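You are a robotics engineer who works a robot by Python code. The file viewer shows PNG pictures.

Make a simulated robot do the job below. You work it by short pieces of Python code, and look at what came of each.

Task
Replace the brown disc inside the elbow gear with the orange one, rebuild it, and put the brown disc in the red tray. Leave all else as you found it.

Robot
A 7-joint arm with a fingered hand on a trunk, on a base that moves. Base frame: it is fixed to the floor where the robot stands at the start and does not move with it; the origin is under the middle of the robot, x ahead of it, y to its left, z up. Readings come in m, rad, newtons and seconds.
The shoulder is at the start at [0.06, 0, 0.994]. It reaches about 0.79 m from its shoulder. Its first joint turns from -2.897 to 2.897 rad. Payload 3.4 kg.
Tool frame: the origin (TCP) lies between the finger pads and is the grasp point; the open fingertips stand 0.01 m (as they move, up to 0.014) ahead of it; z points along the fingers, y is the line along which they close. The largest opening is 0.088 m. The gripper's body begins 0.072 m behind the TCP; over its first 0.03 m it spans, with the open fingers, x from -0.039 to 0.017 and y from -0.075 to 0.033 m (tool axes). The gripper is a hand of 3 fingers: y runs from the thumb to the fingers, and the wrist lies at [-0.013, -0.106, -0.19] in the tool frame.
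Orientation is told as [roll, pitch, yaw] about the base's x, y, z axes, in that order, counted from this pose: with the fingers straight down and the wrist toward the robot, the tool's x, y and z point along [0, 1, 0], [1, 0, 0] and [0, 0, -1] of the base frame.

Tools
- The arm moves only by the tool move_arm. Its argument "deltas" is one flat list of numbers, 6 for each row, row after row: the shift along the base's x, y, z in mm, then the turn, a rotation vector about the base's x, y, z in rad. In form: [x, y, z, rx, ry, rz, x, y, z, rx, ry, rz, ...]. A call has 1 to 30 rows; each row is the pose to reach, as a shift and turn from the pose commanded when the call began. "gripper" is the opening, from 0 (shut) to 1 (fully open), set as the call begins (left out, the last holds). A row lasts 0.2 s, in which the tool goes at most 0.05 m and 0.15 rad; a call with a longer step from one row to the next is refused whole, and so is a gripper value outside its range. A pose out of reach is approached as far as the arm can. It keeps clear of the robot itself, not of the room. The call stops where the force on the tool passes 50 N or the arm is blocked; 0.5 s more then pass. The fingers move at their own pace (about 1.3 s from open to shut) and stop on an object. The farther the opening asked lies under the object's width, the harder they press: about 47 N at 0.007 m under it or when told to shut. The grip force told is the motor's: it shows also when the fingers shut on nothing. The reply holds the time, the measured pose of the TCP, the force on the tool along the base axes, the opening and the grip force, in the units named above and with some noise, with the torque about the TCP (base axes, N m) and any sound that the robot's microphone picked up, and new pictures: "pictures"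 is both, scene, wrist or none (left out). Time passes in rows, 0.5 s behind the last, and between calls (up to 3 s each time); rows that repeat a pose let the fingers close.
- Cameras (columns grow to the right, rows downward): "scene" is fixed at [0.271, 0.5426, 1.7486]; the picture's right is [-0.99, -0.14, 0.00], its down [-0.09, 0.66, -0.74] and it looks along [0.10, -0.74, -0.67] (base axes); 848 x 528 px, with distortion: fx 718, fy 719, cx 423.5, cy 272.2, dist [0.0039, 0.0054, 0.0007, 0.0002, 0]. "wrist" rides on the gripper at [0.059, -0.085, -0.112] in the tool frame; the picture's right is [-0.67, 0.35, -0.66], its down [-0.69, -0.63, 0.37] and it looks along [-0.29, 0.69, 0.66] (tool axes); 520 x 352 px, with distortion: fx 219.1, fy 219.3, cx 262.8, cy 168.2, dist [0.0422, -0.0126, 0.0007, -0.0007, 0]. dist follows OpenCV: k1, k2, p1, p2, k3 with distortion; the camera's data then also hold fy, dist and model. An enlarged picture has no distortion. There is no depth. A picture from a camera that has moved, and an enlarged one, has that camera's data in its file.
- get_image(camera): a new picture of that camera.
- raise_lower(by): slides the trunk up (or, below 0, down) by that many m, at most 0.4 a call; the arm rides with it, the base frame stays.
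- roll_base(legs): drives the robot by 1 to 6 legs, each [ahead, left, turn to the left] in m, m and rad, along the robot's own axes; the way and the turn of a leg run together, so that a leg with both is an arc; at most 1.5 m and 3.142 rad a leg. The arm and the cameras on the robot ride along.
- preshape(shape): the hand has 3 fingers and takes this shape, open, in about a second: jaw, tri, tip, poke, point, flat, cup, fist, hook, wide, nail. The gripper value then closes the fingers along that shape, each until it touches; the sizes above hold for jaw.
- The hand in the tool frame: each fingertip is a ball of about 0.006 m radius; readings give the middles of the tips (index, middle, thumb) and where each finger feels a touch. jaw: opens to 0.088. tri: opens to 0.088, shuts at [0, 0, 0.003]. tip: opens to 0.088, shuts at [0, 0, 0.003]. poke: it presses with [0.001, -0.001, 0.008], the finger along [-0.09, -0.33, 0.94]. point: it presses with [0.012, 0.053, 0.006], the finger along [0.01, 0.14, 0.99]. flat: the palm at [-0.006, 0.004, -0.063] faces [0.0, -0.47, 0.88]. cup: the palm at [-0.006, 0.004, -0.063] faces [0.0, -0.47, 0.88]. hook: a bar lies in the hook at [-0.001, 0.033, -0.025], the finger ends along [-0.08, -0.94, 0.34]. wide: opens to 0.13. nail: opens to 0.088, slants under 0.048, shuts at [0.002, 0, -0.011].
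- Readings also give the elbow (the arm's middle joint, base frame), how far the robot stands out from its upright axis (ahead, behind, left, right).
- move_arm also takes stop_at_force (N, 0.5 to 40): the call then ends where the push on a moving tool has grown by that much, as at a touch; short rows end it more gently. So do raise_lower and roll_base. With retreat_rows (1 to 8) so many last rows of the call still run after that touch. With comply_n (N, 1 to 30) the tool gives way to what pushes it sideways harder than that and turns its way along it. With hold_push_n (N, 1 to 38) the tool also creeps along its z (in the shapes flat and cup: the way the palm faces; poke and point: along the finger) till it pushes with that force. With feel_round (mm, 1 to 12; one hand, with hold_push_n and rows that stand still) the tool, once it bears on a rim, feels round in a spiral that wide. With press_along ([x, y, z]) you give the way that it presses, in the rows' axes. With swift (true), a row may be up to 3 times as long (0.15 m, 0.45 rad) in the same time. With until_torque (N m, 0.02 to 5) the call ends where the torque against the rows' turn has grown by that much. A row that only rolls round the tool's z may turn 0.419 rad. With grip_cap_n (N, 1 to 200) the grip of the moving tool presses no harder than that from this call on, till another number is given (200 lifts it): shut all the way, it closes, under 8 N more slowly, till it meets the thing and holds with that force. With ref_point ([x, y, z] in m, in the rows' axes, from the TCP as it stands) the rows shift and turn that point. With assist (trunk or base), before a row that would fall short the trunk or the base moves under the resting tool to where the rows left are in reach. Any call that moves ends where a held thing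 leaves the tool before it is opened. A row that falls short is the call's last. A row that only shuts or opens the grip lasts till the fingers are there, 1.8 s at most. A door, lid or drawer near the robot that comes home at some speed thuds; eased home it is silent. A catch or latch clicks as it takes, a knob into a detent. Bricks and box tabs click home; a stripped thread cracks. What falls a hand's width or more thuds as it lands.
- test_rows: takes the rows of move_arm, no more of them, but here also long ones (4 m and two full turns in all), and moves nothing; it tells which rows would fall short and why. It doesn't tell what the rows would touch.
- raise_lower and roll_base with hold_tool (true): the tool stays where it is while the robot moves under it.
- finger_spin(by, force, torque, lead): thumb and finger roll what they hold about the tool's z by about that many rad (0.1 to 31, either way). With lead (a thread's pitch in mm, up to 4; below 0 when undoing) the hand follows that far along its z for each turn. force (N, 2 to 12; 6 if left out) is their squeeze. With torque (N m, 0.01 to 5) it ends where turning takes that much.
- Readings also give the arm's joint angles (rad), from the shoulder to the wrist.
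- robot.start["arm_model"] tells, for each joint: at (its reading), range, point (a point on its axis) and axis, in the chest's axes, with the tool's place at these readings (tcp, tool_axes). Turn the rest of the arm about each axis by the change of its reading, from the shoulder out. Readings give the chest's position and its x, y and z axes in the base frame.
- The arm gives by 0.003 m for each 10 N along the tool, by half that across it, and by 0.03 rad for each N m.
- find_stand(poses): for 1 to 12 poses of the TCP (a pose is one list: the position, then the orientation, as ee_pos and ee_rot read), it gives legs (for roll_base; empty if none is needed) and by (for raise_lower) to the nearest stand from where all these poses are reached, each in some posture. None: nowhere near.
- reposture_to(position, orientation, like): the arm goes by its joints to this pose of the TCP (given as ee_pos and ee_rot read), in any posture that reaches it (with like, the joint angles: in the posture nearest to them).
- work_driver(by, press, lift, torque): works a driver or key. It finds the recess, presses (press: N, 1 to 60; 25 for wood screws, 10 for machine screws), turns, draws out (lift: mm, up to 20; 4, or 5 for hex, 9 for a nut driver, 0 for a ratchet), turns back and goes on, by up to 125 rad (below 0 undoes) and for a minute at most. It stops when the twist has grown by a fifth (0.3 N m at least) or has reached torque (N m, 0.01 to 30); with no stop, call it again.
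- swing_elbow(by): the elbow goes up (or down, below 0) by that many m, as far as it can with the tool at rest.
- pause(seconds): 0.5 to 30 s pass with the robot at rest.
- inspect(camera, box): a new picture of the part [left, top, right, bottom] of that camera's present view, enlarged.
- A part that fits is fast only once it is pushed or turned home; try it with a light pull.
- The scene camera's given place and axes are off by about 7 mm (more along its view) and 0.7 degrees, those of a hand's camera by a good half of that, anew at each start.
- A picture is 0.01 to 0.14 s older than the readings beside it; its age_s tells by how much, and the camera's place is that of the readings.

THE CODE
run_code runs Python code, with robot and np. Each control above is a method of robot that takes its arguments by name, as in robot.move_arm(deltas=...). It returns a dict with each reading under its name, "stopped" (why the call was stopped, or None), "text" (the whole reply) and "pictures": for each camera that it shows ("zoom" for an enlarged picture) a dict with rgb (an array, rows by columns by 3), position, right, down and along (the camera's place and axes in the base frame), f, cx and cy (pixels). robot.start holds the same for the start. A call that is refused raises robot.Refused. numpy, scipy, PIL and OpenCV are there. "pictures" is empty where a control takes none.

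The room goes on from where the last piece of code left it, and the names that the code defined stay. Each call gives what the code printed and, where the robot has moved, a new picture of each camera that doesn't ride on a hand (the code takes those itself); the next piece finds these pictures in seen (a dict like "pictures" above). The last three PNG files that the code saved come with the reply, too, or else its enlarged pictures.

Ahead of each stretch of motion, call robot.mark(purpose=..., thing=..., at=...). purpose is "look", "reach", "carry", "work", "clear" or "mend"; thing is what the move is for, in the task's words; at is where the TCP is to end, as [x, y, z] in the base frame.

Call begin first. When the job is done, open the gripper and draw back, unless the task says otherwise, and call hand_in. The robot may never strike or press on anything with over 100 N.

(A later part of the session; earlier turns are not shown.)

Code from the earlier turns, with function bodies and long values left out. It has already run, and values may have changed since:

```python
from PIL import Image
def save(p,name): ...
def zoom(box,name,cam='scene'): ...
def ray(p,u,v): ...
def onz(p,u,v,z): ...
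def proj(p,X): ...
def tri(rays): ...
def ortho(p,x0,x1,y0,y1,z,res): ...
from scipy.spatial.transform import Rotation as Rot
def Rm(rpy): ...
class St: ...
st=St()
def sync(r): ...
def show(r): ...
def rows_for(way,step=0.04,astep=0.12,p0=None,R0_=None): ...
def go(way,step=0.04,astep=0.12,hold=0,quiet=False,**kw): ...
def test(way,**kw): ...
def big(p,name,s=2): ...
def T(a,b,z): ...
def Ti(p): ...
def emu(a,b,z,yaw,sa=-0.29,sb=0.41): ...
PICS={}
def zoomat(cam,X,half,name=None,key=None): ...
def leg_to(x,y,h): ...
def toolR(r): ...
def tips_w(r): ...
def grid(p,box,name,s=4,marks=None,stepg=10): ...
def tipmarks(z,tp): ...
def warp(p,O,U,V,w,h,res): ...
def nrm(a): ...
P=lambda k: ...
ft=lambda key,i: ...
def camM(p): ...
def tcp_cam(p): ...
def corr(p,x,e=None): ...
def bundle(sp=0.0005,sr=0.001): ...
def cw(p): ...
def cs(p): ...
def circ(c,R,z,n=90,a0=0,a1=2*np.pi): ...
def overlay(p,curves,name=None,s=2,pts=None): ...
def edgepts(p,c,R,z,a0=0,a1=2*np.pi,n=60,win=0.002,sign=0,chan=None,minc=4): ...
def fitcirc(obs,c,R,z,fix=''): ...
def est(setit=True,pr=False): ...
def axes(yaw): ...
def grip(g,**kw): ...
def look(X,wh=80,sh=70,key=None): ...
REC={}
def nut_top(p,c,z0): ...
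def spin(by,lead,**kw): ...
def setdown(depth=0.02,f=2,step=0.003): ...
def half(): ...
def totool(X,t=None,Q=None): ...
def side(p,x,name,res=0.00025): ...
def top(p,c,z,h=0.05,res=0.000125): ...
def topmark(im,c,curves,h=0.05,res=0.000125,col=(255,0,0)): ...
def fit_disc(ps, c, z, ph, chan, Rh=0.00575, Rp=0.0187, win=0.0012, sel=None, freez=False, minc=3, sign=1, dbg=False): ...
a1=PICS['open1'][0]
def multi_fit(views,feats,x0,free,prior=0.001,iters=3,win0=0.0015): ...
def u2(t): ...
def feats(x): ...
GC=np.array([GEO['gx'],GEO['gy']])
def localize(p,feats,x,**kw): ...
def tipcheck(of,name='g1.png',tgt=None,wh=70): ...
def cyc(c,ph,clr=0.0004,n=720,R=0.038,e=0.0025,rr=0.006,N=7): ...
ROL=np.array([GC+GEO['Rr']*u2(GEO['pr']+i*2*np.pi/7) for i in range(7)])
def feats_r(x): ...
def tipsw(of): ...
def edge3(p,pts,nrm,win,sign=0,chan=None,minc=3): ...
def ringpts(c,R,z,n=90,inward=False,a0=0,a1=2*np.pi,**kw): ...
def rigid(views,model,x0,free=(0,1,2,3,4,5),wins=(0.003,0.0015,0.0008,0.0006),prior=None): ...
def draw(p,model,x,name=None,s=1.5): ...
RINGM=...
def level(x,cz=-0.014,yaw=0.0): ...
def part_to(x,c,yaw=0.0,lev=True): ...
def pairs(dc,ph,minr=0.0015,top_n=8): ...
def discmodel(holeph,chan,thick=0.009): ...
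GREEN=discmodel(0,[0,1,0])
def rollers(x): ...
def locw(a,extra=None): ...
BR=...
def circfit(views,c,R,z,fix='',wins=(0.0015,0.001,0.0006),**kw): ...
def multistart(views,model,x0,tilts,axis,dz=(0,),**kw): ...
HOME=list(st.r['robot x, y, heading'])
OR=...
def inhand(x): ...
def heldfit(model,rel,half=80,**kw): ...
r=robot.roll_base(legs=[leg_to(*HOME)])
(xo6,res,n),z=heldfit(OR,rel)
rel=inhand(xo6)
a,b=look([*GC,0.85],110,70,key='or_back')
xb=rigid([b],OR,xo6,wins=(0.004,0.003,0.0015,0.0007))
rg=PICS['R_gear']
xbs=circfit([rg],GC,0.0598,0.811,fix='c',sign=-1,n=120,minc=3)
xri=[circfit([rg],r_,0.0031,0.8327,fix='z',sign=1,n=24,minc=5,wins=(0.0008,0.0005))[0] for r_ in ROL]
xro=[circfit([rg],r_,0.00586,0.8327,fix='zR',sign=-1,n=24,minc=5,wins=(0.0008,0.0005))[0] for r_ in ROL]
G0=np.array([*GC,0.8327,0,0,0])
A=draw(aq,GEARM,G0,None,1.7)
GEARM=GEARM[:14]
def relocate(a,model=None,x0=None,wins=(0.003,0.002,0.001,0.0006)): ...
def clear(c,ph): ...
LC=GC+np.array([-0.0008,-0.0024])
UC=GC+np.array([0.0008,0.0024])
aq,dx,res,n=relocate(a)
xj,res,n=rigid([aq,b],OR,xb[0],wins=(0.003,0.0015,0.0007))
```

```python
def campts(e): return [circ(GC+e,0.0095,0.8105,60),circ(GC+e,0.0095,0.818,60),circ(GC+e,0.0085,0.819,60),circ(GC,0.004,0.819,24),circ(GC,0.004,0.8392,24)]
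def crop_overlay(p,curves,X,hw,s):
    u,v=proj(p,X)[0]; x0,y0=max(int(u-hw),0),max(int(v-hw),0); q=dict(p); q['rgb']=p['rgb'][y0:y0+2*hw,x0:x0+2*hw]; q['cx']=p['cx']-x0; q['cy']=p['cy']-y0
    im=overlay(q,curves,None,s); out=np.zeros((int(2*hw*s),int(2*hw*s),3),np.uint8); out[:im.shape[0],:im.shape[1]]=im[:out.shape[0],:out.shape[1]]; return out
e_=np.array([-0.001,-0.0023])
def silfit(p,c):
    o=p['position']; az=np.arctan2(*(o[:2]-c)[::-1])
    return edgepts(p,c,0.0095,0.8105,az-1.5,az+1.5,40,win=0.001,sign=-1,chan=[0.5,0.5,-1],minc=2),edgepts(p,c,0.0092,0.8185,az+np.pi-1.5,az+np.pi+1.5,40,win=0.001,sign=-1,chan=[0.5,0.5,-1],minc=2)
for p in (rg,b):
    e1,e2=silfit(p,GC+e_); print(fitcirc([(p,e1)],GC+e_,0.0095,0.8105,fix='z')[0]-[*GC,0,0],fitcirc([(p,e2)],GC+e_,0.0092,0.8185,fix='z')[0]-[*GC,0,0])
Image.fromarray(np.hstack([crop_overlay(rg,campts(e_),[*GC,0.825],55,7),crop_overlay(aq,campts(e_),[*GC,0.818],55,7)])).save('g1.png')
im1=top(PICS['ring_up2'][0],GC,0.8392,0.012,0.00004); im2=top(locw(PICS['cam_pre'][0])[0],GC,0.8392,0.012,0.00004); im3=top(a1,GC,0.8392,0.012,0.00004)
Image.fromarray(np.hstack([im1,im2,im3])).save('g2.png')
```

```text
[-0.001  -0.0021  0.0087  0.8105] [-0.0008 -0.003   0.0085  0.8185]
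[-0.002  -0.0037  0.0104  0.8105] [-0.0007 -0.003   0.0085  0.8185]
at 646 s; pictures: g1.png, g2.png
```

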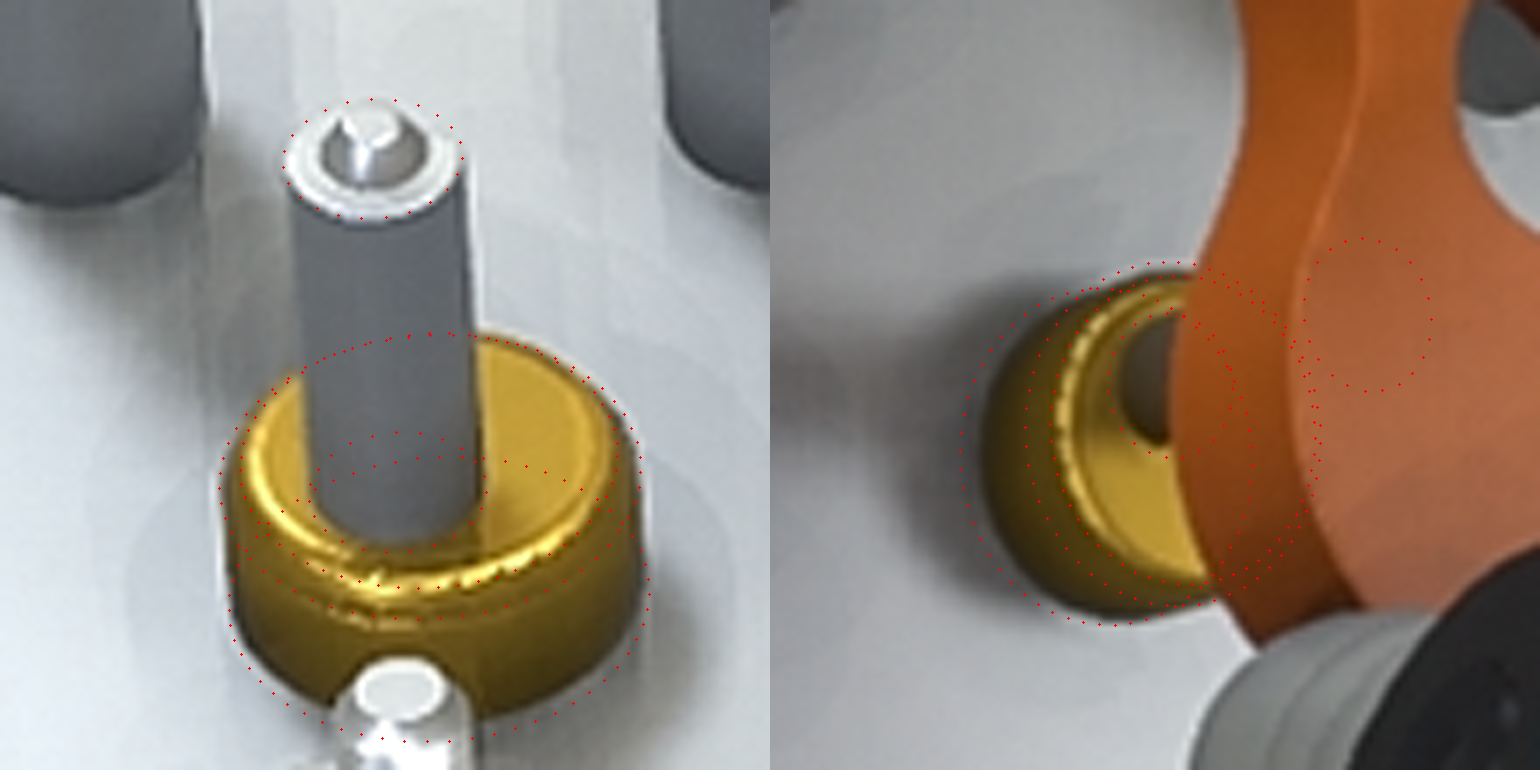

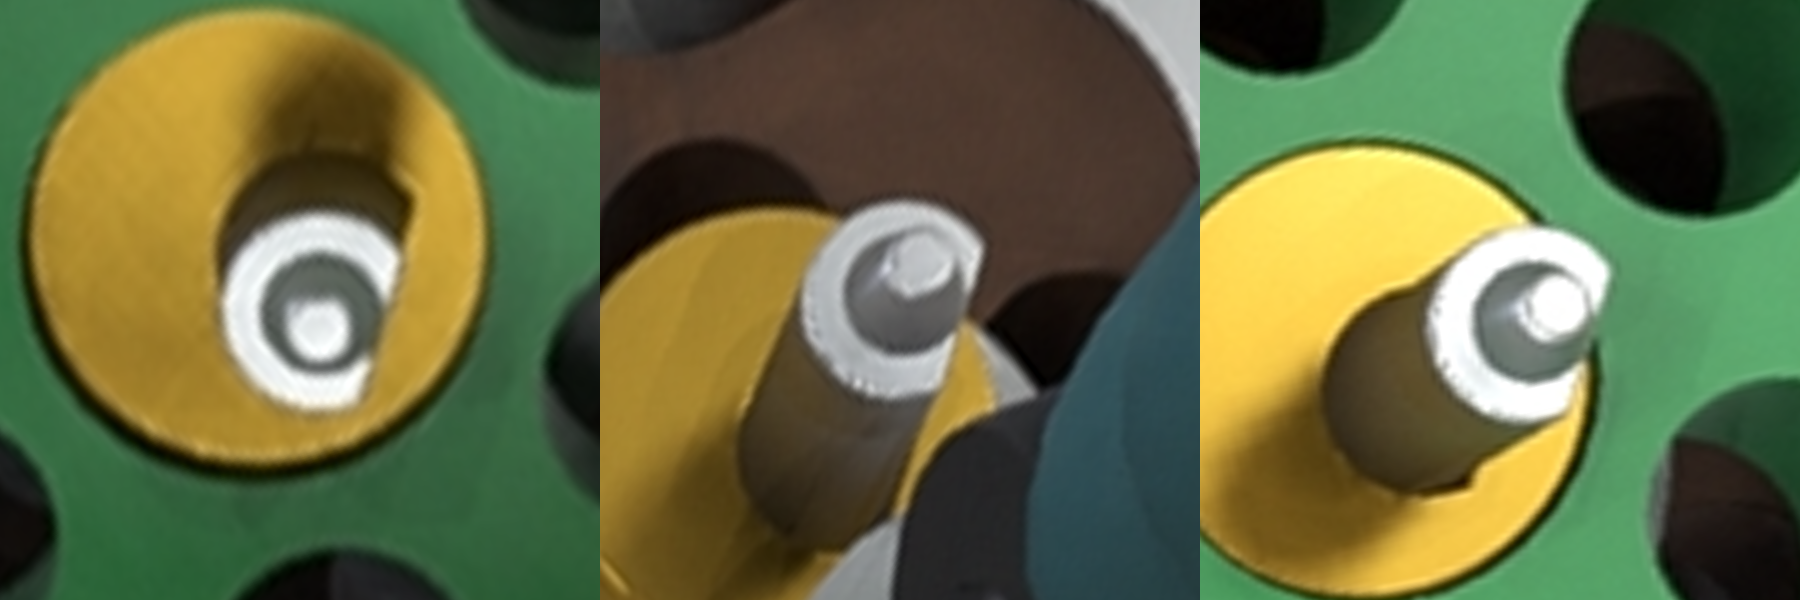

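```python
LC=GC+0.0025*u2(1.274+np.pi); UC=GC+0.0025*u2(1.274); PHL=0.742
w1=part_to(xj,np.r_[LC,0.866],PHL-xj[5]); w2=part_to(xj,np.r_[LC,0.853],PHL-xj[5]); w3=part_to(xj,np.r_[LC,0.8442],PHL-xj[5])
r=go([(*w1,0.015),(*w2,0.007),(*w3,0.003)],stop_at_force=3); est(False,True)
def fuse(model,x0,wh=100,key=None,wins=(0.003,0.0015,0.0007),free=(0,1,2,3,4,5),prior=None):
    a,b=look([*GC,0.835],wh,70,key=key)
    aq,dx,res,n=relocate(a); print('  wrist off',dx*1000,res,n)
    xb=rigid([b],model,x0,wins=wins,free=free,prior=[0.002]*3+[0.1]*3)
    x,res,n=rigid([aq,b],model,xb[0],wins=wins,free=free,prior=prior); print('  part',x,res,n,'rel GC',(x[:2]-GC)*1000)
    A=draw(aq,model,x,None,1.5); A=overlay(dict(aq,rgb=A,f=aq['f']*1.5,cx=(aq['cx']+0.5)*1.5-0.5,cy=(aq['cy']+0.5)*1.5-0.5),[m_[0]+G0[:3] for m_ in GEARM[:7]],None,1)
    u,v=proj(b,x[:3])[0]; B=draw(b,model,x,None,2.2); y0=max(int(v*2.2)-230,0); B=B[y0:y0+528,int(u*2.2)-400:int(u*2.2)+400]
    h=min(A.shape[0],B.shape[0]); Image.fromarray(np.hstack([A[:h],B[:h]])).save('g1.png')
    return x,aq,b,dx
x,aq,b,dx=fuse(OR,[*LC,0.8442,0,0,PHL],key='or_over'); print((x[:2]-LC)*1000,(clear(x[:2],x[5])*1000).round(2))
```

```text
t 648.6 pos [0.5135, -0.4427, 0.8433] rot [-0.047, 0.002, 0.19] F [-0.1, -0.4, 0.0] T [-0.01, -0.01, -0.01] w 0.0572 ff 7.4 stop None
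   > touch: [[0.0008, 0.0303, 0.0031], -, [0.0011, -0.03, 0.0019]]
   > joints allow a turn about the tool's z of: [2.967, -1.396]
  est [ 0.5128 -0.4425  0.8427] [-0.0453  0.0021  0.187 ] cmd-est [-1.2423 -1.0496  1.0356] read-est [ 0.7102 -0.1609  0.5929]
  wrist off [ 1.1942  0.8622 -0.4326] 0.07975232803481697 154
  part [ 0.5142 -0.4495  0.8442  0.0021  0.0065  0.7373] 0.10171527751245968 547 rel GC [-0.1685 -1.8546]
[0.5626 0.5361] [-0.19  0.17  0.7   1.05  0.33 -0.17 -0.32]
at 649 s; pictures: scene, look.png, g1.png
```

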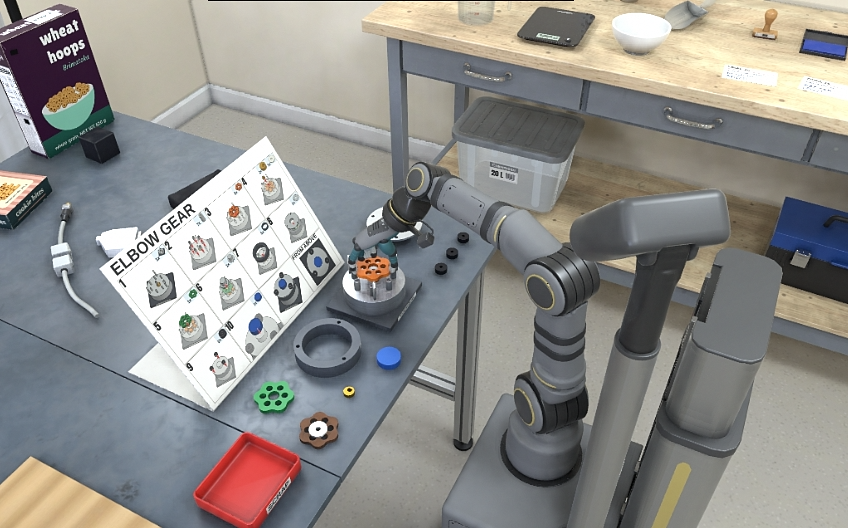

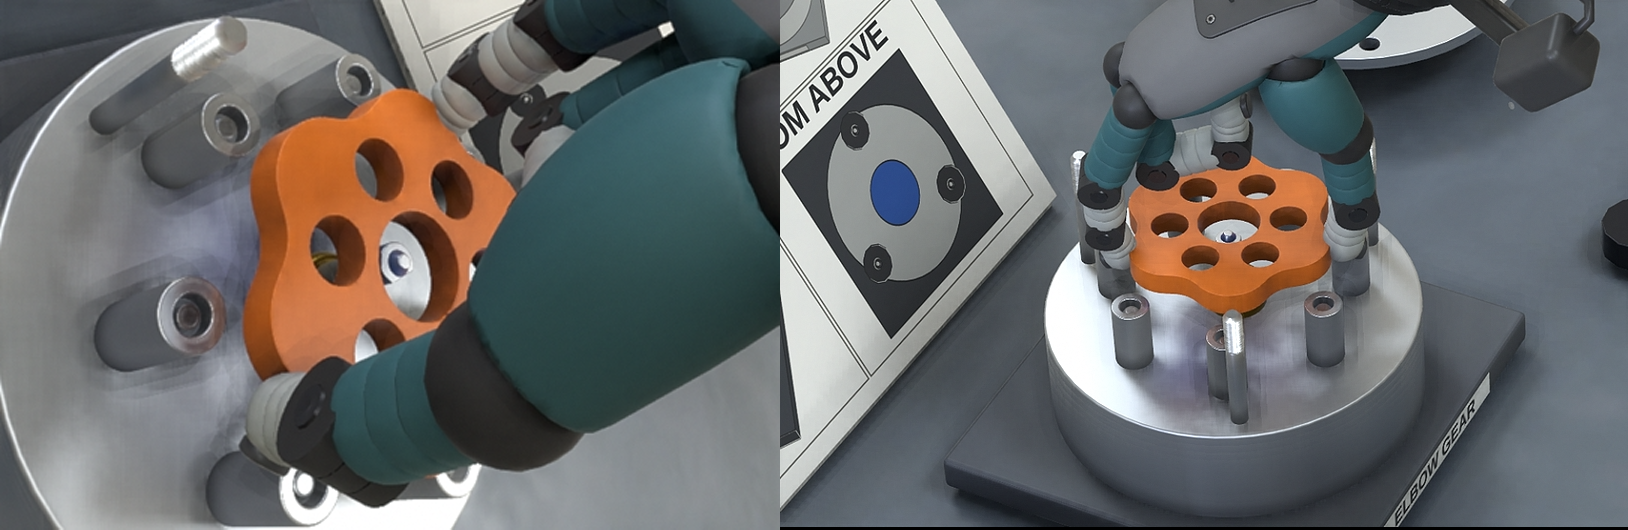

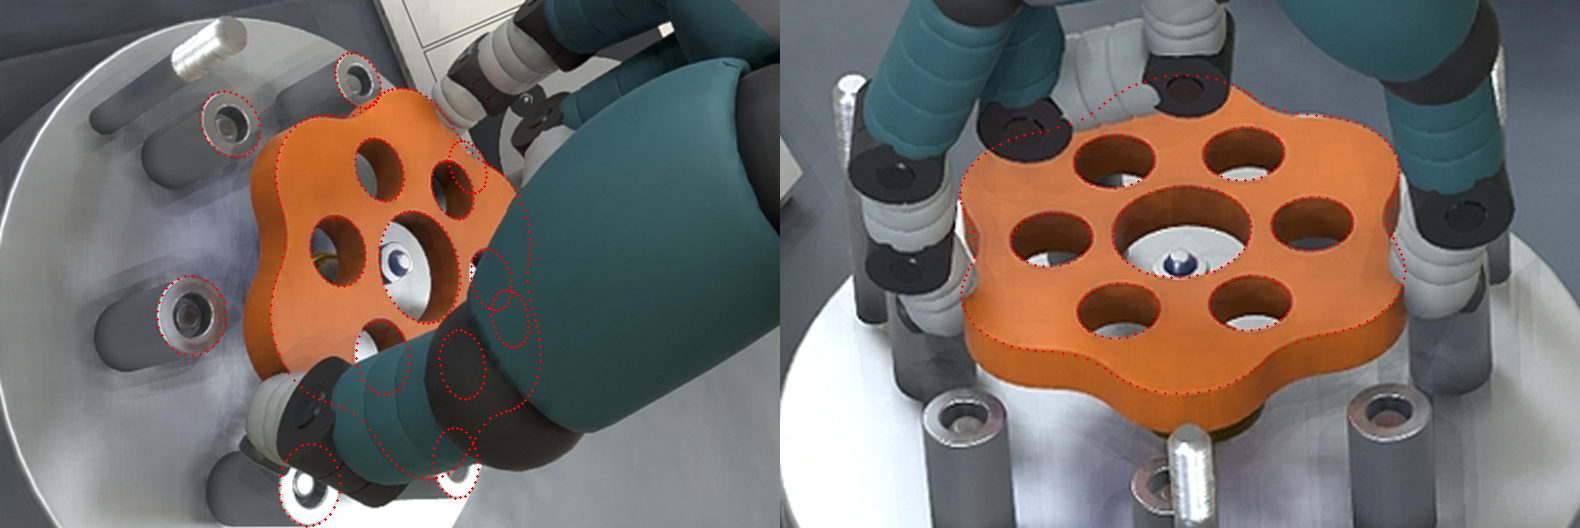

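```python
tp=tipsw(dx); print([np.sort(np.linalg.norm(ROL-q[:2],axis=1))[0]*1000-12.2 for q in tp[[0,2]]],tp[[0,2],2])
robot.mark(purpose='work',thing='orange disc into the elbow gear',at=[*st.p[:2],0.820])
w1=part_to(x,np.r_[LC,0.8422],PHL+0.003-x[5],lev=False); w2=part_to(x,np.r_[LC,0.8365],PHL+0.003-x[5],lev=False)
r=go([(*w1,0.001),(*w2,0.001)],stop_at_force=2); est(False,True)
x,aq,b,dx=fuse(OR,[*LC,0.8375,0,0,PHL],key='or_in1'); print((x[:2]-LC)*1000,(clear(x[:2],x[5])*1000).round(2))
```

```text
[np.float64(3.3775037360385536), np.float64(0.660326764222571)] [0.8389 0.8396]
t 650.7 pos [0.5123, -0.4446, 0.8367] rot [-0.046, 0.002, 0.198] F [-0.2, -0.2, -0.4] T [-0.02, 0.0, 0.02] w 0.0572 ff 7.0 stop None
   > touch: [[0.001, 0.0302, 0.003], -, [0.0009, -0.0307, 0.0021]]
   > joints allow a turn about the tool's z of: [2.967, -1.396]
  est [ 0.5128 -0.4432  0.8357] [-0.0458  0.0014  0.1973] cmd-est [-1.8241 -0.9509  0.2927] read-est [-0.464  -1.4053  0.9946]
  wrist off [ 0.2936  0.289  -0.3575] 0.09183869665121969 201
  part [ 0.5136 -0.4507  0.8372  0.0015  0.0067  0.7477] 0.1021504423234787 554 rel GC [-0.7855 -3.1357]
[-0.0544 -0.745 ] [ 1.11  0.91  0.36 -0.36  0.1   0.7   1.03]
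at 651 s; pictures: scene, look.png, g1.png
```

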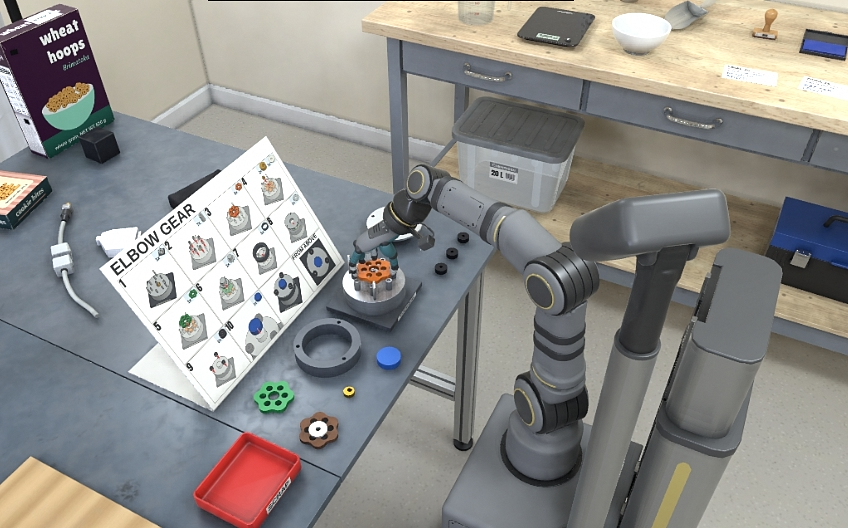

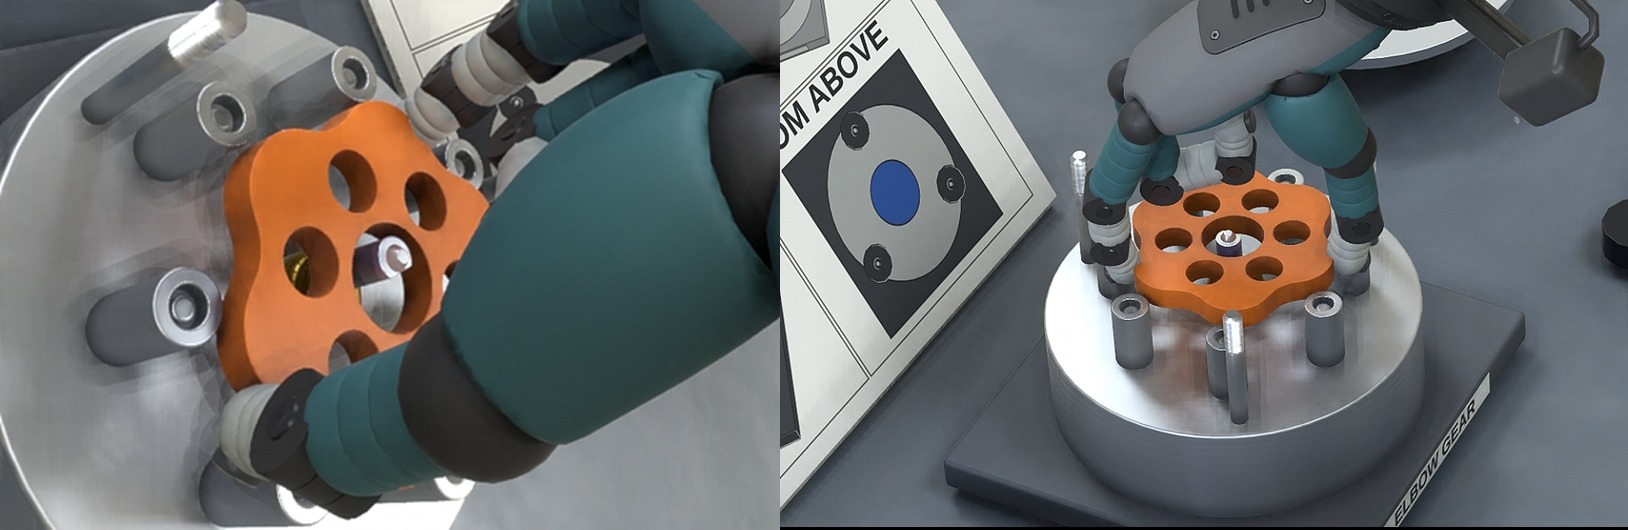

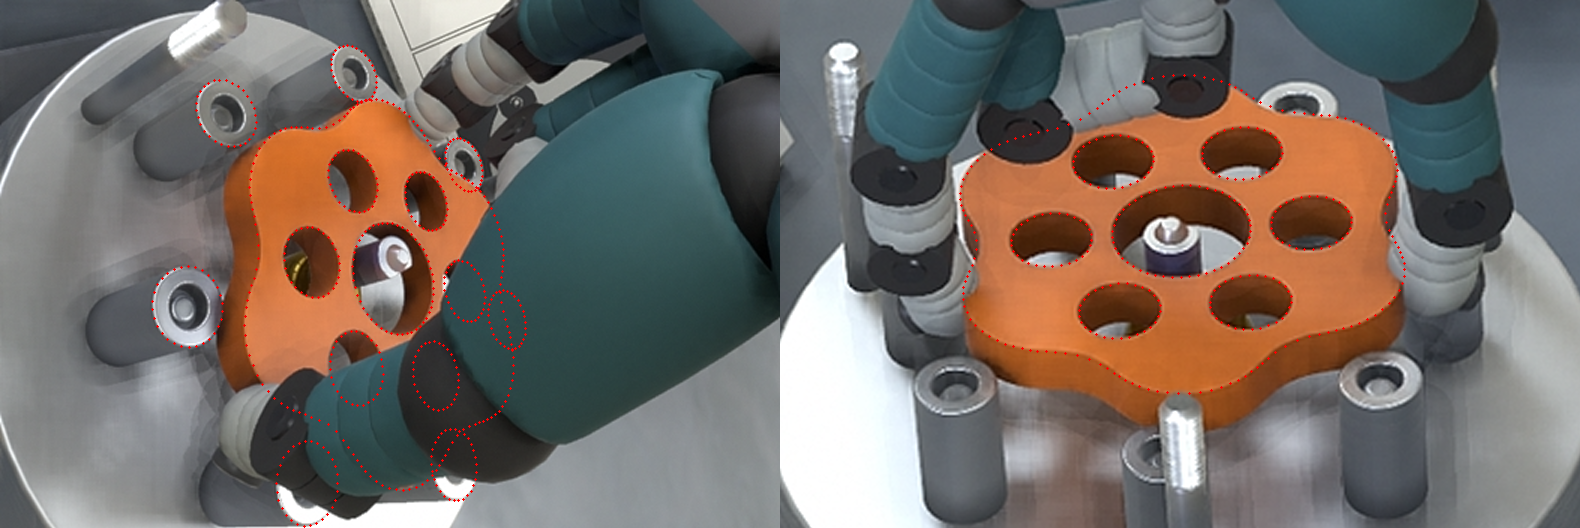

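```python
import inspect as _i
print(st.p, st.R.as_matrix() if hasattr(st.R,'as_matrix') else st.R)
print({k:v for k,v in st.r.items() if k not in('pictures','text')})
for k,v in REC.items(): print(k,v)
print(list(PICS.keys()))
print(x, LC, UC)
```

```text
[ 0.5109 -0.4441  0.836 ] [[ 0.98   -0.1986 -0.01  ]
 [ 0.1989  0.9789  0.0471]
 [ 0.0005 -0.0482  0.9988]]
{'stopped': None, 'time': 650.7, 'ee_pos': [0.5123, -0.4446, 0.8367], 'ee_rot': [-0.046, 0.002, 0.198], 'force': [-0.2, -0.2, -0.4], 'torque': [-0.02, 0.0, 0.02], 'grip_width': 0.0572, 'finger_force': 7.0, 'shape': 'tip', 'fingertips': [[-0.0001, 0.0337, 0.0033], [-0.0071, -0.0032, -0.0495], [-0.0005, -0.0346, 0.0028]], 'touch': [[0.001, 0.0302, 0.003], None, [0.0009, -0.0307, 0.0021]], 'joint angles': [0.686, -0.075, 0.239, 1.785, 0.592, 1.077, -1.182], 'elbow': [0.1879, -0.2466, 1.0384], "joints allow a turn about the tool's z of": [2.967, -1.396], 'trunk travel left (down, up)': [-0.248, 0.342], 'robot x, y, heading': [0.1184, -0.2228, -0.335], 'stands out': [0.488, 0.27, 0.28, 0.263], 'chest position': [0.1163, -0.2221, 0.7736], 'chest axes': [[0.945, -0.327, 0.0005], [0.327, 0.945, -0.0004], [-0.0003, 0.0005, 1.0]]}
cap_pick (array([ 0.5147, -0.4481,  0.858 ]), Rotation.from_matrix(array([[ 0.7012,  0.713 , -0.0005],
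                            [-0.7129,  0.7012,  0.0055],
                            [ 0.0042, -0.0035,  1.    ]])), [[0.0053, 0.0226, 0.0032], [-0.0104, 0.0232, 0.0024], [-0.0004, -0.0273, 0.0019]])
cap_put (array([ 0.4636, -0.2951,  0.7711]), Rotation.from_matrix(array([[ 0.7025,  0.7116, -0.0018],
                            [-0.7116,  0.7025,  0.0055],
                            [ 0.0052, -0.0026,  1.    ]])))
nutL_put (array([ 0.397 , -0.5429,  0.776 ]), Rotation.from_matrix(array([[ 0.7001,  0.714 , -0.0022],
                            [-0.714 ,  0.7002,  0.0009],
                            [ 0.0022,  0.001 ,  1.    ]])))
nutF_put (array([ 0.3791, -0.5925,  0.7762]), Rotation.from_matrix(array([[ 0.6959,  0.7181, -0.0034],
                            [-0.7181,  0.6959, -0.0018],
                            [ 0.0011,  0.0037,  1.    ]])))
nutR_put (array([ 0.3604, -0.6465,  0.7748]), Rotation.from_matrix(array([[ 0.6941,  0.7198,  0.0009],
                            [-0.7198,  0.6941, -0.0001],
                            [-0.0007, -0.0006,  1.    ]])))
hub_pick (array([ 0.5146, -0.4469,  0.8566]), Rotation.from_matrix(array([[ 0.6807,  0.7326, -0.0007],
                            [-0.7326,  0.6807, -0.0005],
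                            [ 0.0001,  0.0009,  1.    ]])), [[0.0066, 0.0159, 0.0037], [-0.0069, 0.0191, 0.003], [0.0013, -0.0166, 0.001]])
hub_put (array([ 0.5139, -0.6544,  0.8058]), Rotation.from_matrix(array([[ 0.6814,  0.7319, -0.0033],
                            [-0.7319,  0.6814, -0.0019],
                            [ 0.0008,  0.0037,  1.    ]])), [[0.0068, 0.0148, 0.0032], [-0.0083, 0.0189, 0.0033], [0.0001, -0.0175, 0.002]])
ring_pick (array([ 0.5228, -0.4982,  0.8315]), Rotation.from_matrix(array([[ 0.1621,  0.985 ,  0.0592],
                            [-0.9257,  0.1726, -0.3367],
                            [-0.3419, -0.0002,  0.9397]])), array([ 0.5233, -0.4989,  0.8323]), Rotation.from_matrix(array([[ 0.1597,  0.9854,  0.0583],
                            [-0.9257,  0.17  , -0.3379],
                            [-0.3429,  0.    ,  0.9394]])), [[0.0073, 0.013, 0.004], [-0.0076, 0.014, 0.0037], [-0.0002, -0.0102, 0.0014]])
ring_put (array([ 0.6103, -0.3341,  0.7815]), Rotation.from_matrix(array([[ 0.6318,  0.7324,  0.2538],
                            [-0.681 ,  0.6809, -0.2694],
                            [-0.3701, -0.0026,  0.929 ]])))
green_pick (array([ 0.5148, -0.4424,  0.8303]), Rotation.from_matrix(array([[ 0.9885, -0.1512,  0.0025],
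                            [ 0.1512,  0.9885,  0.0022],
                            [-0.0028, -0.0018,  1.    ]])), array([ 0.5148, -0.4428,  0.8313]), Rotation.from_matrix(array([[ 0.9876, -0.1567,  0.    ],
                            [ 0.1567,  0.9876,  0.    ],
                            [ 0.    ,  0.    ,  1.    ]])), [[0.0001, 0.038, 0.0037], [-0.0076, -0.0031, -0.0402], [-0.0002, -0.0366, 0.0028]])
green_put (array([ 0.64  , -0.1816,  0.7707]), Rotation.from_matrix(array([[ 0.9885, -0.1514,  0.0034],
                            [ 0.1514,  0.9885,  0.0042],
                            [-0.004 , -0.0037,  1.    ]])), [[0.001, 0.0364, 0.0035], [-0.0083, -0.0021, -0.0492], [-0.0002, -0.0366, 0.0028]])
cam_pick (array([ 0.5156, -0.4446,  0.833 ]), Rotation.from_matrix(array([[ 0.9871, -0.16  , -0.0036],
                            [ 0.1599,  0.9871, -0.0063],
                            [ 0.0045,  0.0056,  1.    ]])), array([ 0.5163, -0.447 ,  0.833 ]), Rotation.from_matrix(array([[ 0.9877, -0.1564,  0.    ],
                            [ 0.1564,  0.9877,  0.    ],
                            [ 0.    ,  0.    ,  1.    ]])), [[0.0009, 0.0129, 0.0031], [-0.0072, -0.0035, -0.0455], [0.0004, -0.0141, 0.0021]])
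cam_put (array([ 0.5159, -0.2121,  0.7712]), Rotation.from_matrix(array([[ 0.9871, -0.1598, -0.005 ],
                            [ 0.1598,  0.9871, -0.0055],
                            [ 0.0058,  0.0046,  1.    ]])), [[0.0009, 0.0129, 0.0031], [-0.0072, -0.0035, -0.0455], [0.0009, -0.0142, 0.0023]])
brown_pick (array([ 0.5114, -0.4403,  0.8198]), Rotation.from_matrix(array([[ 0.9884, -0.1517,  0.0018],
                            [ 0.1517,  0.9884,  0.0028],
                            [-0.0022, -0.0025,  1.    ]])), array([ 0.5109, -0.4398,  0.8213]), Rotation.from_matrix(array([[ 0.9884, -0.152 ,  0.0005],
                            [ 0.152 ,  0.9884,  0.0034],
                            [-0.001 , -0.0033,  1.    ]])), [[0.0003, 0.034, 0.0028], [-0.0067, -0.0026, -0.0469], [0.0006, -0.037, 0.0017]])
brown_put (array([ 0.5471, -0.1177,  0.7702]), Rotation.from_matrix(array([[ 0.9885, -0.1501, -0.0164],
                            [ 0.151 ,  0.9826,  0.1077],
                            [-0.0001, -0.1089,  0.994 ]])), [[0.0, 0.0337, 0.0039], [-0.007, -0.002, -0.0485], [0.0001, -0.0355, 0.0038]])
['s_hand1', 'w_gear1', 'W2', 's_hand2', 'w_gear2', 's_gear', 'w_gear3', 's_hand3', 'W3', 'w_gear4', 's_hand4', 'W4', 'w_gear5', 's_hand5', 'W5', 'w_f5', 'w_t5', 'W0', 'W1', 'cap_grip', 'cap_up', 'cap_pre', 'cap_down', 'nutL_pre', 'nutL_at', 'nutL_1', 'nutL_2', 'nutL_3', 'nutL_4', 'nutF_pre', 'nutF_1', 'nutF_2', 'nutF_3', 'nutF_4', 'nutR_0', 'nutR_1', 'nutR_2', 'nutR_4', 's_cover', 'wide0', 'hub_pre', 'hub_grip', 'hub_up', 'hub_over', 's_open', 'hub_down', 'hub_free', 'open1', 's_hub', 'open2', 'open3', 'open4', 'green_grip', 'green_deep', 'ring_pre', 'ring_grip', 'ring_up1', 'ring_up2', 'ring_over', 'ring_down', 's_open2', 'green_pre', 'green_up', 'green_down', 's_open3', 'green_free',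 'cam_pre', 's_green', 'cam_at', 'cam_grip', 'cam_up', 'cam_down', 'cam_free', 'brown_pre', 's_cam', 'brown_at', 'brown_grip', 'brown_up', 'brown_up2', 'brown_over', 'brown_free', 's_empty', 'W_before_drive', 'W_or0', 'or0', 'R_gear', 'R_ring', 'R_hub', 'R_nuts', 'R_cap', 'R_discs', 'or1', 'or_back', 'or_over', 'or_in1']
[ 0.5136 -0.4507  0.8372  0.0015  0.0067  0.7477] [ 0.5137 -0.45  ] [ 0.5151 -0.4452]
at 651 s; pictures: none, as the robot has not moved
```

```python
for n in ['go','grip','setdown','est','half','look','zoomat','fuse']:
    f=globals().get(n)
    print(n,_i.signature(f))
import dis
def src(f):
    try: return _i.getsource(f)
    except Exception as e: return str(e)
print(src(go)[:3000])
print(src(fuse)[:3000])
```

```text
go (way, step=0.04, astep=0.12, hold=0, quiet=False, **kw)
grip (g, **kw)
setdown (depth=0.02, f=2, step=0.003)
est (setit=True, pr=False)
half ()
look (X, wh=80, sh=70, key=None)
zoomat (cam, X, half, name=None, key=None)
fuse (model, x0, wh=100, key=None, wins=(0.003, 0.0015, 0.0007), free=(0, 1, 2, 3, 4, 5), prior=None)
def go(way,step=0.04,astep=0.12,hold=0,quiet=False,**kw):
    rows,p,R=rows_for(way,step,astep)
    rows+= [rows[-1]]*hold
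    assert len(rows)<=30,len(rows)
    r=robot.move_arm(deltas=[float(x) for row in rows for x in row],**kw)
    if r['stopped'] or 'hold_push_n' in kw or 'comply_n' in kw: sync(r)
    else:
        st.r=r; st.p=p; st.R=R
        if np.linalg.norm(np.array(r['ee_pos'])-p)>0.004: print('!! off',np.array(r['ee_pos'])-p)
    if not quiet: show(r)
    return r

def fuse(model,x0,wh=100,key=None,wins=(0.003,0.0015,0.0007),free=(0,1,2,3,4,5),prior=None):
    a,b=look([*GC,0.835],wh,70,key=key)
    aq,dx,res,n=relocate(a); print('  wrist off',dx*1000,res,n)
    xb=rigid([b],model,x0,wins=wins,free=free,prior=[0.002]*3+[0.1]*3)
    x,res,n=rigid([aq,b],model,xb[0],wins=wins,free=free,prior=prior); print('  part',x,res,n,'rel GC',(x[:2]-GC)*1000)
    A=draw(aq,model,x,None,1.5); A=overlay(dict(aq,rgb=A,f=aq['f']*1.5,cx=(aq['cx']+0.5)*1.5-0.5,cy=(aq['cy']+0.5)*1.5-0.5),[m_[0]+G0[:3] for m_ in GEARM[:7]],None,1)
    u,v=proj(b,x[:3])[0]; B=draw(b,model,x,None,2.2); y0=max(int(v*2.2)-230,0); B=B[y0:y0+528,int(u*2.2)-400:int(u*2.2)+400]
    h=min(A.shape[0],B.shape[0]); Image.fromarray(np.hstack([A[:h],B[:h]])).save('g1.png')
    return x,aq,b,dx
at 651 s; pictures: none, as the robot has not moved
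```

```python
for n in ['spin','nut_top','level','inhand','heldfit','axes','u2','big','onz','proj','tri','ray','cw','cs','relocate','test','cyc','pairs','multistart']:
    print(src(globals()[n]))
print(G0, [ (type(m), len(m)) for m in (OR,BR,GREEN,RINGM,GEARM)])
print([ (np.shape(q) if hasattr(q,'shape') else q) for q in GEARM[0]])
```

```text
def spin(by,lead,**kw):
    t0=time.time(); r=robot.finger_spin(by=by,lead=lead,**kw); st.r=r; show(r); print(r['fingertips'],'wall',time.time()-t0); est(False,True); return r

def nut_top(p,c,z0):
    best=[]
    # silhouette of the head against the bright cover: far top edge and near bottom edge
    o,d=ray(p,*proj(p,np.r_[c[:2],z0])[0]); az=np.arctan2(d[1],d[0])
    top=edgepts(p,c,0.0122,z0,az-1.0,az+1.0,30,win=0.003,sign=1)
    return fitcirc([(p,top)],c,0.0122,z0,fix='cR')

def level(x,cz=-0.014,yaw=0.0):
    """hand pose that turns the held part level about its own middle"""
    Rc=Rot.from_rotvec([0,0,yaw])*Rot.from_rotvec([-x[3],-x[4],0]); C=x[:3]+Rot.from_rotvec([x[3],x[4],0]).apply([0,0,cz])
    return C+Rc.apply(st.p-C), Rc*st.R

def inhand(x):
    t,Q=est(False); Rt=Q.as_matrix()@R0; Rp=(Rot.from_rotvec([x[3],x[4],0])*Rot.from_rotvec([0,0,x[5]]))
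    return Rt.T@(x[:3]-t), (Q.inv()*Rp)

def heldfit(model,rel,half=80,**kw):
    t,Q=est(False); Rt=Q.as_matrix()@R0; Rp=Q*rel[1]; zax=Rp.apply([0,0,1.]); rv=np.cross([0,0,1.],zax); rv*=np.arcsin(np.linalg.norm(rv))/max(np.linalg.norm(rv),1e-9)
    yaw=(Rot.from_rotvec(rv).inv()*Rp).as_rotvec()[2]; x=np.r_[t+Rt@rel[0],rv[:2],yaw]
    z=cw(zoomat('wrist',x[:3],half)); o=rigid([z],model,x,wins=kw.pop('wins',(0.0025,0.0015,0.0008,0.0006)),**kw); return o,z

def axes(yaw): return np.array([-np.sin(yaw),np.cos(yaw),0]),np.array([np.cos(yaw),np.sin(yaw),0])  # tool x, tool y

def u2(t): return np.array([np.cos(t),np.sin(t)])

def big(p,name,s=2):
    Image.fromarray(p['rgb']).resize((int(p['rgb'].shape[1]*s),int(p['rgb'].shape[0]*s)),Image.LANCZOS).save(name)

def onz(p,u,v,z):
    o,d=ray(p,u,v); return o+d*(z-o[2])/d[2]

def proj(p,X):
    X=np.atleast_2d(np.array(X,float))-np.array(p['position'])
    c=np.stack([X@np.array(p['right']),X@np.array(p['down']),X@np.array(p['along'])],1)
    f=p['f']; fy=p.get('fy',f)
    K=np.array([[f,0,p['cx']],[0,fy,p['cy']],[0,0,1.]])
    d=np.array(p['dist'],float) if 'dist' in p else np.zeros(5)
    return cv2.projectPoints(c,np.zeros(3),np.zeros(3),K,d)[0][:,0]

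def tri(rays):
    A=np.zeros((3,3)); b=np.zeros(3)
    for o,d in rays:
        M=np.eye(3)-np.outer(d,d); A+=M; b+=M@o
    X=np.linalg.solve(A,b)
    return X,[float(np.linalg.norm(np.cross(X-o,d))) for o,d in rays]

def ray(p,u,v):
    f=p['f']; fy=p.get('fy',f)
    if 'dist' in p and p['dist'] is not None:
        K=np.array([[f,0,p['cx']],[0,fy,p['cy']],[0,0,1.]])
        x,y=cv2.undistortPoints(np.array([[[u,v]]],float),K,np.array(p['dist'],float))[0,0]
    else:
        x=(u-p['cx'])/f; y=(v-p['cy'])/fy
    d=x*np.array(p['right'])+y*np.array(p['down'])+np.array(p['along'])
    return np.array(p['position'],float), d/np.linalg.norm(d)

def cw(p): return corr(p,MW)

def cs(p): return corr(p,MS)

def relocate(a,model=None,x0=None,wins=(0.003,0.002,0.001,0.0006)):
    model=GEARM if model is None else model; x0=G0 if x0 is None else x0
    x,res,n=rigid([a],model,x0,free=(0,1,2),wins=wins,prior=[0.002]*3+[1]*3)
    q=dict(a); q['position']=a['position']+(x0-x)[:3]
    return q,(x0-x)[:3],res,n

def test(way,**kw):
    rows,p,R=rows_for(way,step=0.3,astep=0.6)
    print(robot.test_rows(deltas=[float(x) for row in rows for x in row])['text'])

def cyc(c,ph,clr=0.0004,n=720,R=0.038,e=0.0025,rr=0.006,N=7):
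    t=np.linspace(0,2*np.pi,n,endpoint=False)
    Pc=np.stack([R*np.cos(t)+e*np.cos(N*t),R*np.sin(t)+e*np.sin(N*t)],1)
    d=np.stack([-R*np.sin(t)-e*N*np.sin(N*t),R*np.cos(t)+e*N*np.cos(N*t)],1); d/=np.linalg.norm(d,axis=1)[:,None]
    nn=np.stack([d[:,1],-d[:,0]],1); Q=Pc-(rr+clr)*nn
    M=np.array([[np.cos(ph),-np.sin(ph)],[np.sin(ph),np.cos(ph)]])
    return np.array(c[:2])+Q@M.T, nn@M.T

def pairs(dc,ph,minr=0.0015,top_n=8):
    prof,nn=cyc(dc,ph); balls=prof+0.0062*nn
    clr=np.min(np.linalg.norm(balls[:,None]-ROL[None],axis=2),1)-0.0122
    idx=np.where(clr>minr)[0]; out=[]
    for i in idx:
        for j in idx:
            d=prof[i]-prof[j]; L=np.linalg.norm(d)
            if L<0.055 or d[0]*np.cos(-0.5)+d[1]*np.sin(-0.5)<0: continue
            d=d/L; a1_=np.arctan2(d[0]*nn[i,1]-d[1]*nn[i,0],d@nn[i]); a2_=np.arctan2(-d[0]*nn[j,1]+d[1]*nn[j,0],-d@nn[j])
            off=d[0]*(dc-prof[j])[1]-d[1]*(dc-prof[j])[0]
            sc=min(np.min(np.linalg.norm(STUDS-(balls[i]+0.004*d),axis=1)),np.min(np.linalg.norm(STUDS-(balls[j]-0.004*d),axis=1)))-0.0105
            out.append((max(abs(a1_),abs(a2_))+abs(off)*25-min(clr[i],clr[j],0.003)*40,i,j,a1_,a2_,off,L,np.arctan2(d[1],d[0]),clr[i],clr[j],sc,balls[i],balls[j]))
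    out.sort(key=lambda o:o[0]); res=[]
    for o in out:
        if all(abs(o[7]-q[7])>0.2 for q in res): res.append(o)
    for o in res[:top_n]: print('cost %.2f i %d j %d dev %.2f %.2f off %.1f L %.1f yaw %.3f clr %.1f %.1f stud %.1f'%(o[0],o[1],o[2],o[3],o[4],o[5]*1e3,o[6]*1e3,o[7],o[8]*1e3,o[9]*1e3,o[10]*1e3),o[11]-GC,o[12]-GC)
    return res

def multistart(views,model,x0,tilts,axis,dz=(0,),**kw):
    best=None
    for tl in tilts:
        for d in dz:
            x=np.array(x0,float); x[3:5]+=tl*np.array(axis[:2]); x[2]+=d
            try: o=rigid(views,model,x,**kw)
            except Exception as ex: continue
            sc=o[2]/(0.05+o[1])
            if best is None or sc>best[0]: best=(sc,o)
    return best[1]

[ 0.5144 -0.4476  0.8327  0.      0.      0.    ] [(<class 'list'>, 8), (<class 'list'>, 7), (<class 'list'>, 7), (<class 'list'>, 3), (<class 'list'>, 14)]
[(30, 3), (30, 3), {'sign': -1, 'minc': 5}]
at 651 s; pictures: none, as the robot has not moved
```

```python
x2,aq,b,dx=fuse(OR,x)
print('err vs LC',(x2[:2]-LC)*1000, clear(x2[:2],x2[5])*1000)
est(False,True)
```

```text
wrist off [ 0.3116  0.2863 -0.3769] 0.08923143597538985 198
  part [ 0.5136 -0.4507  0.8372  0.0017  0.0069  0.7476] 0.10381731303871472 554 rel GC [-0.7872 -3.1301]
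err vs LC [-0.056  -0.7394] [ 1.1006  0.9002  0.3554 -0.3514  0.1011  0.6985  1.0275]
  est [ 0.5128 -0.4432  0.8357] [-0.0458  0.0014  0.1973] cmd-est [-1.8241 -0.9509  0.2927] read-est [-0.464  -1.4053  0.9946]
at 651 s; pictures: look.png, g1.png
```

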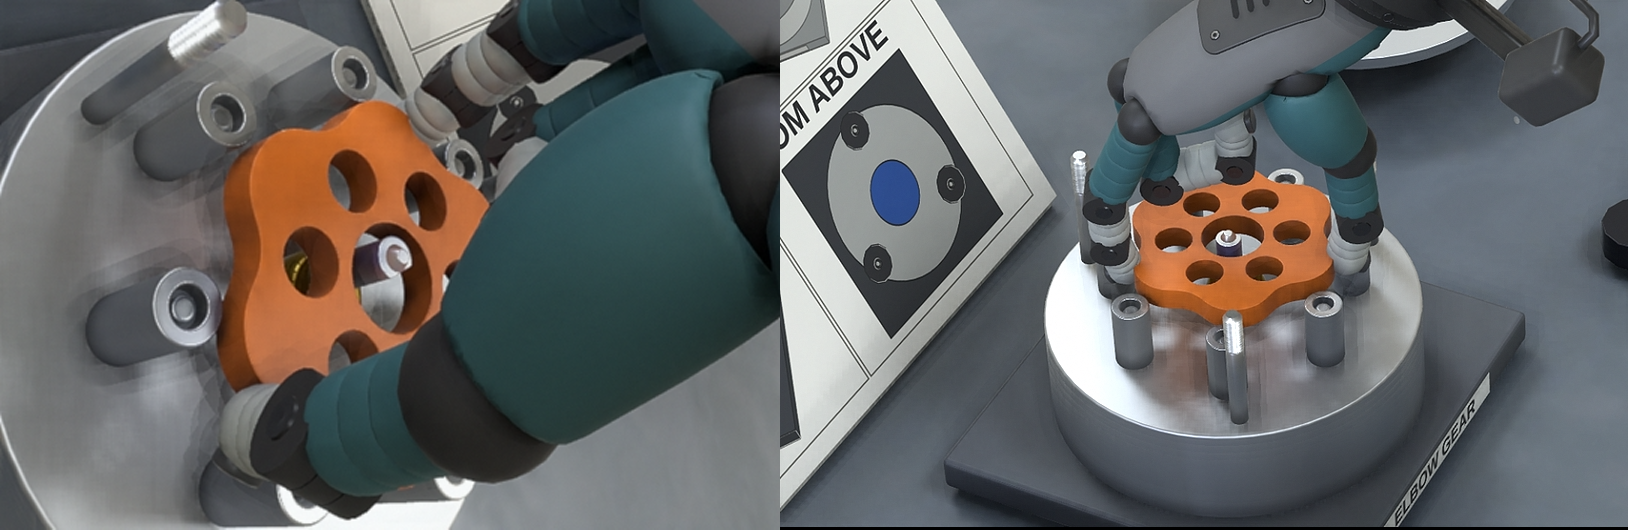

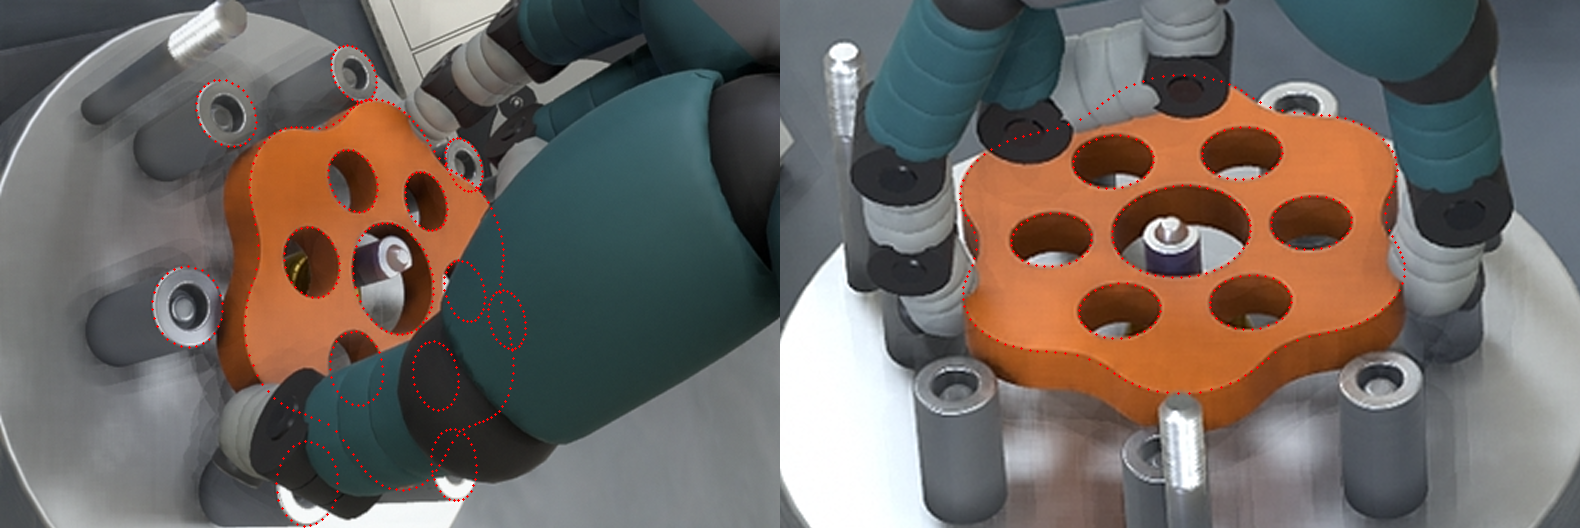

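```python
robot.mark(purpose='work',thing='orange disc',at=[0.5128,-0.4427,0.820])
p0=st.p.copy()
r=go([(p0+[0,0.0006,-0.003],None,0.003),(p0+[0,0.0006,-0.0145],None,0.003)],stop_at_force=3)
x,aq,b,dx=fuse(OR,x2+[0,0.0005,r['ee_pos'][2]-0.8367,0,0,0],key='or_in2')
print('err vs LC',(x[:2]-LC)*1000, clear(x[:2],x[5])*1000); est(False,True); print(r['fingertips'],r['touch'])
```

```text
t 652.3 pos [0.5116, -0.4441, 0.8214] rot [-0.046, 0.002, 0.198] F [1.5, -0.2, 0.1] T [0.0, -0.04, -0.03] w 0.0573 ff 7.0 stop None
   > touch: [[0.001, 0.0313, 0.003], -, [0.0011, -0.0313, 0.0029]]
   > joints allow a turn about the tool's z of: [3.142, -1.571]
  wrist off [ 1.6873  0.8042 -0.9201] 0.06765493173397502 163
  part [ 0.5129 -0.4498  0.8238 -0.048  -0.0102  0.7538] 0.13914185740087553 520 rel GC [-1.4561 -2.2035]
err vs LC [-0.7249  0.1872] [ 0.2119 -0.1641 -0.3071  0.3051  1.0447  0.964   0.6299]
  est [ 0.5105 -0.4428  0.8224] [-0.0453  0.0003  0.1972] cmd-est [ 0.4737 -0.7275 -0.8646] read-est [ 1.1338 -1.2819 -0.9627]
[[-0.0001, 0.0337, 0.0033], [-0.0071, -0.0032, -0.0495], [-0.0005, -0.0346, 0.0028]] [[0.001, 0.0313, 0.003], None, [0.0011, -0.0313, 0.0029]]
at 652 s; pictures: scene, look.png, g1.png
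```

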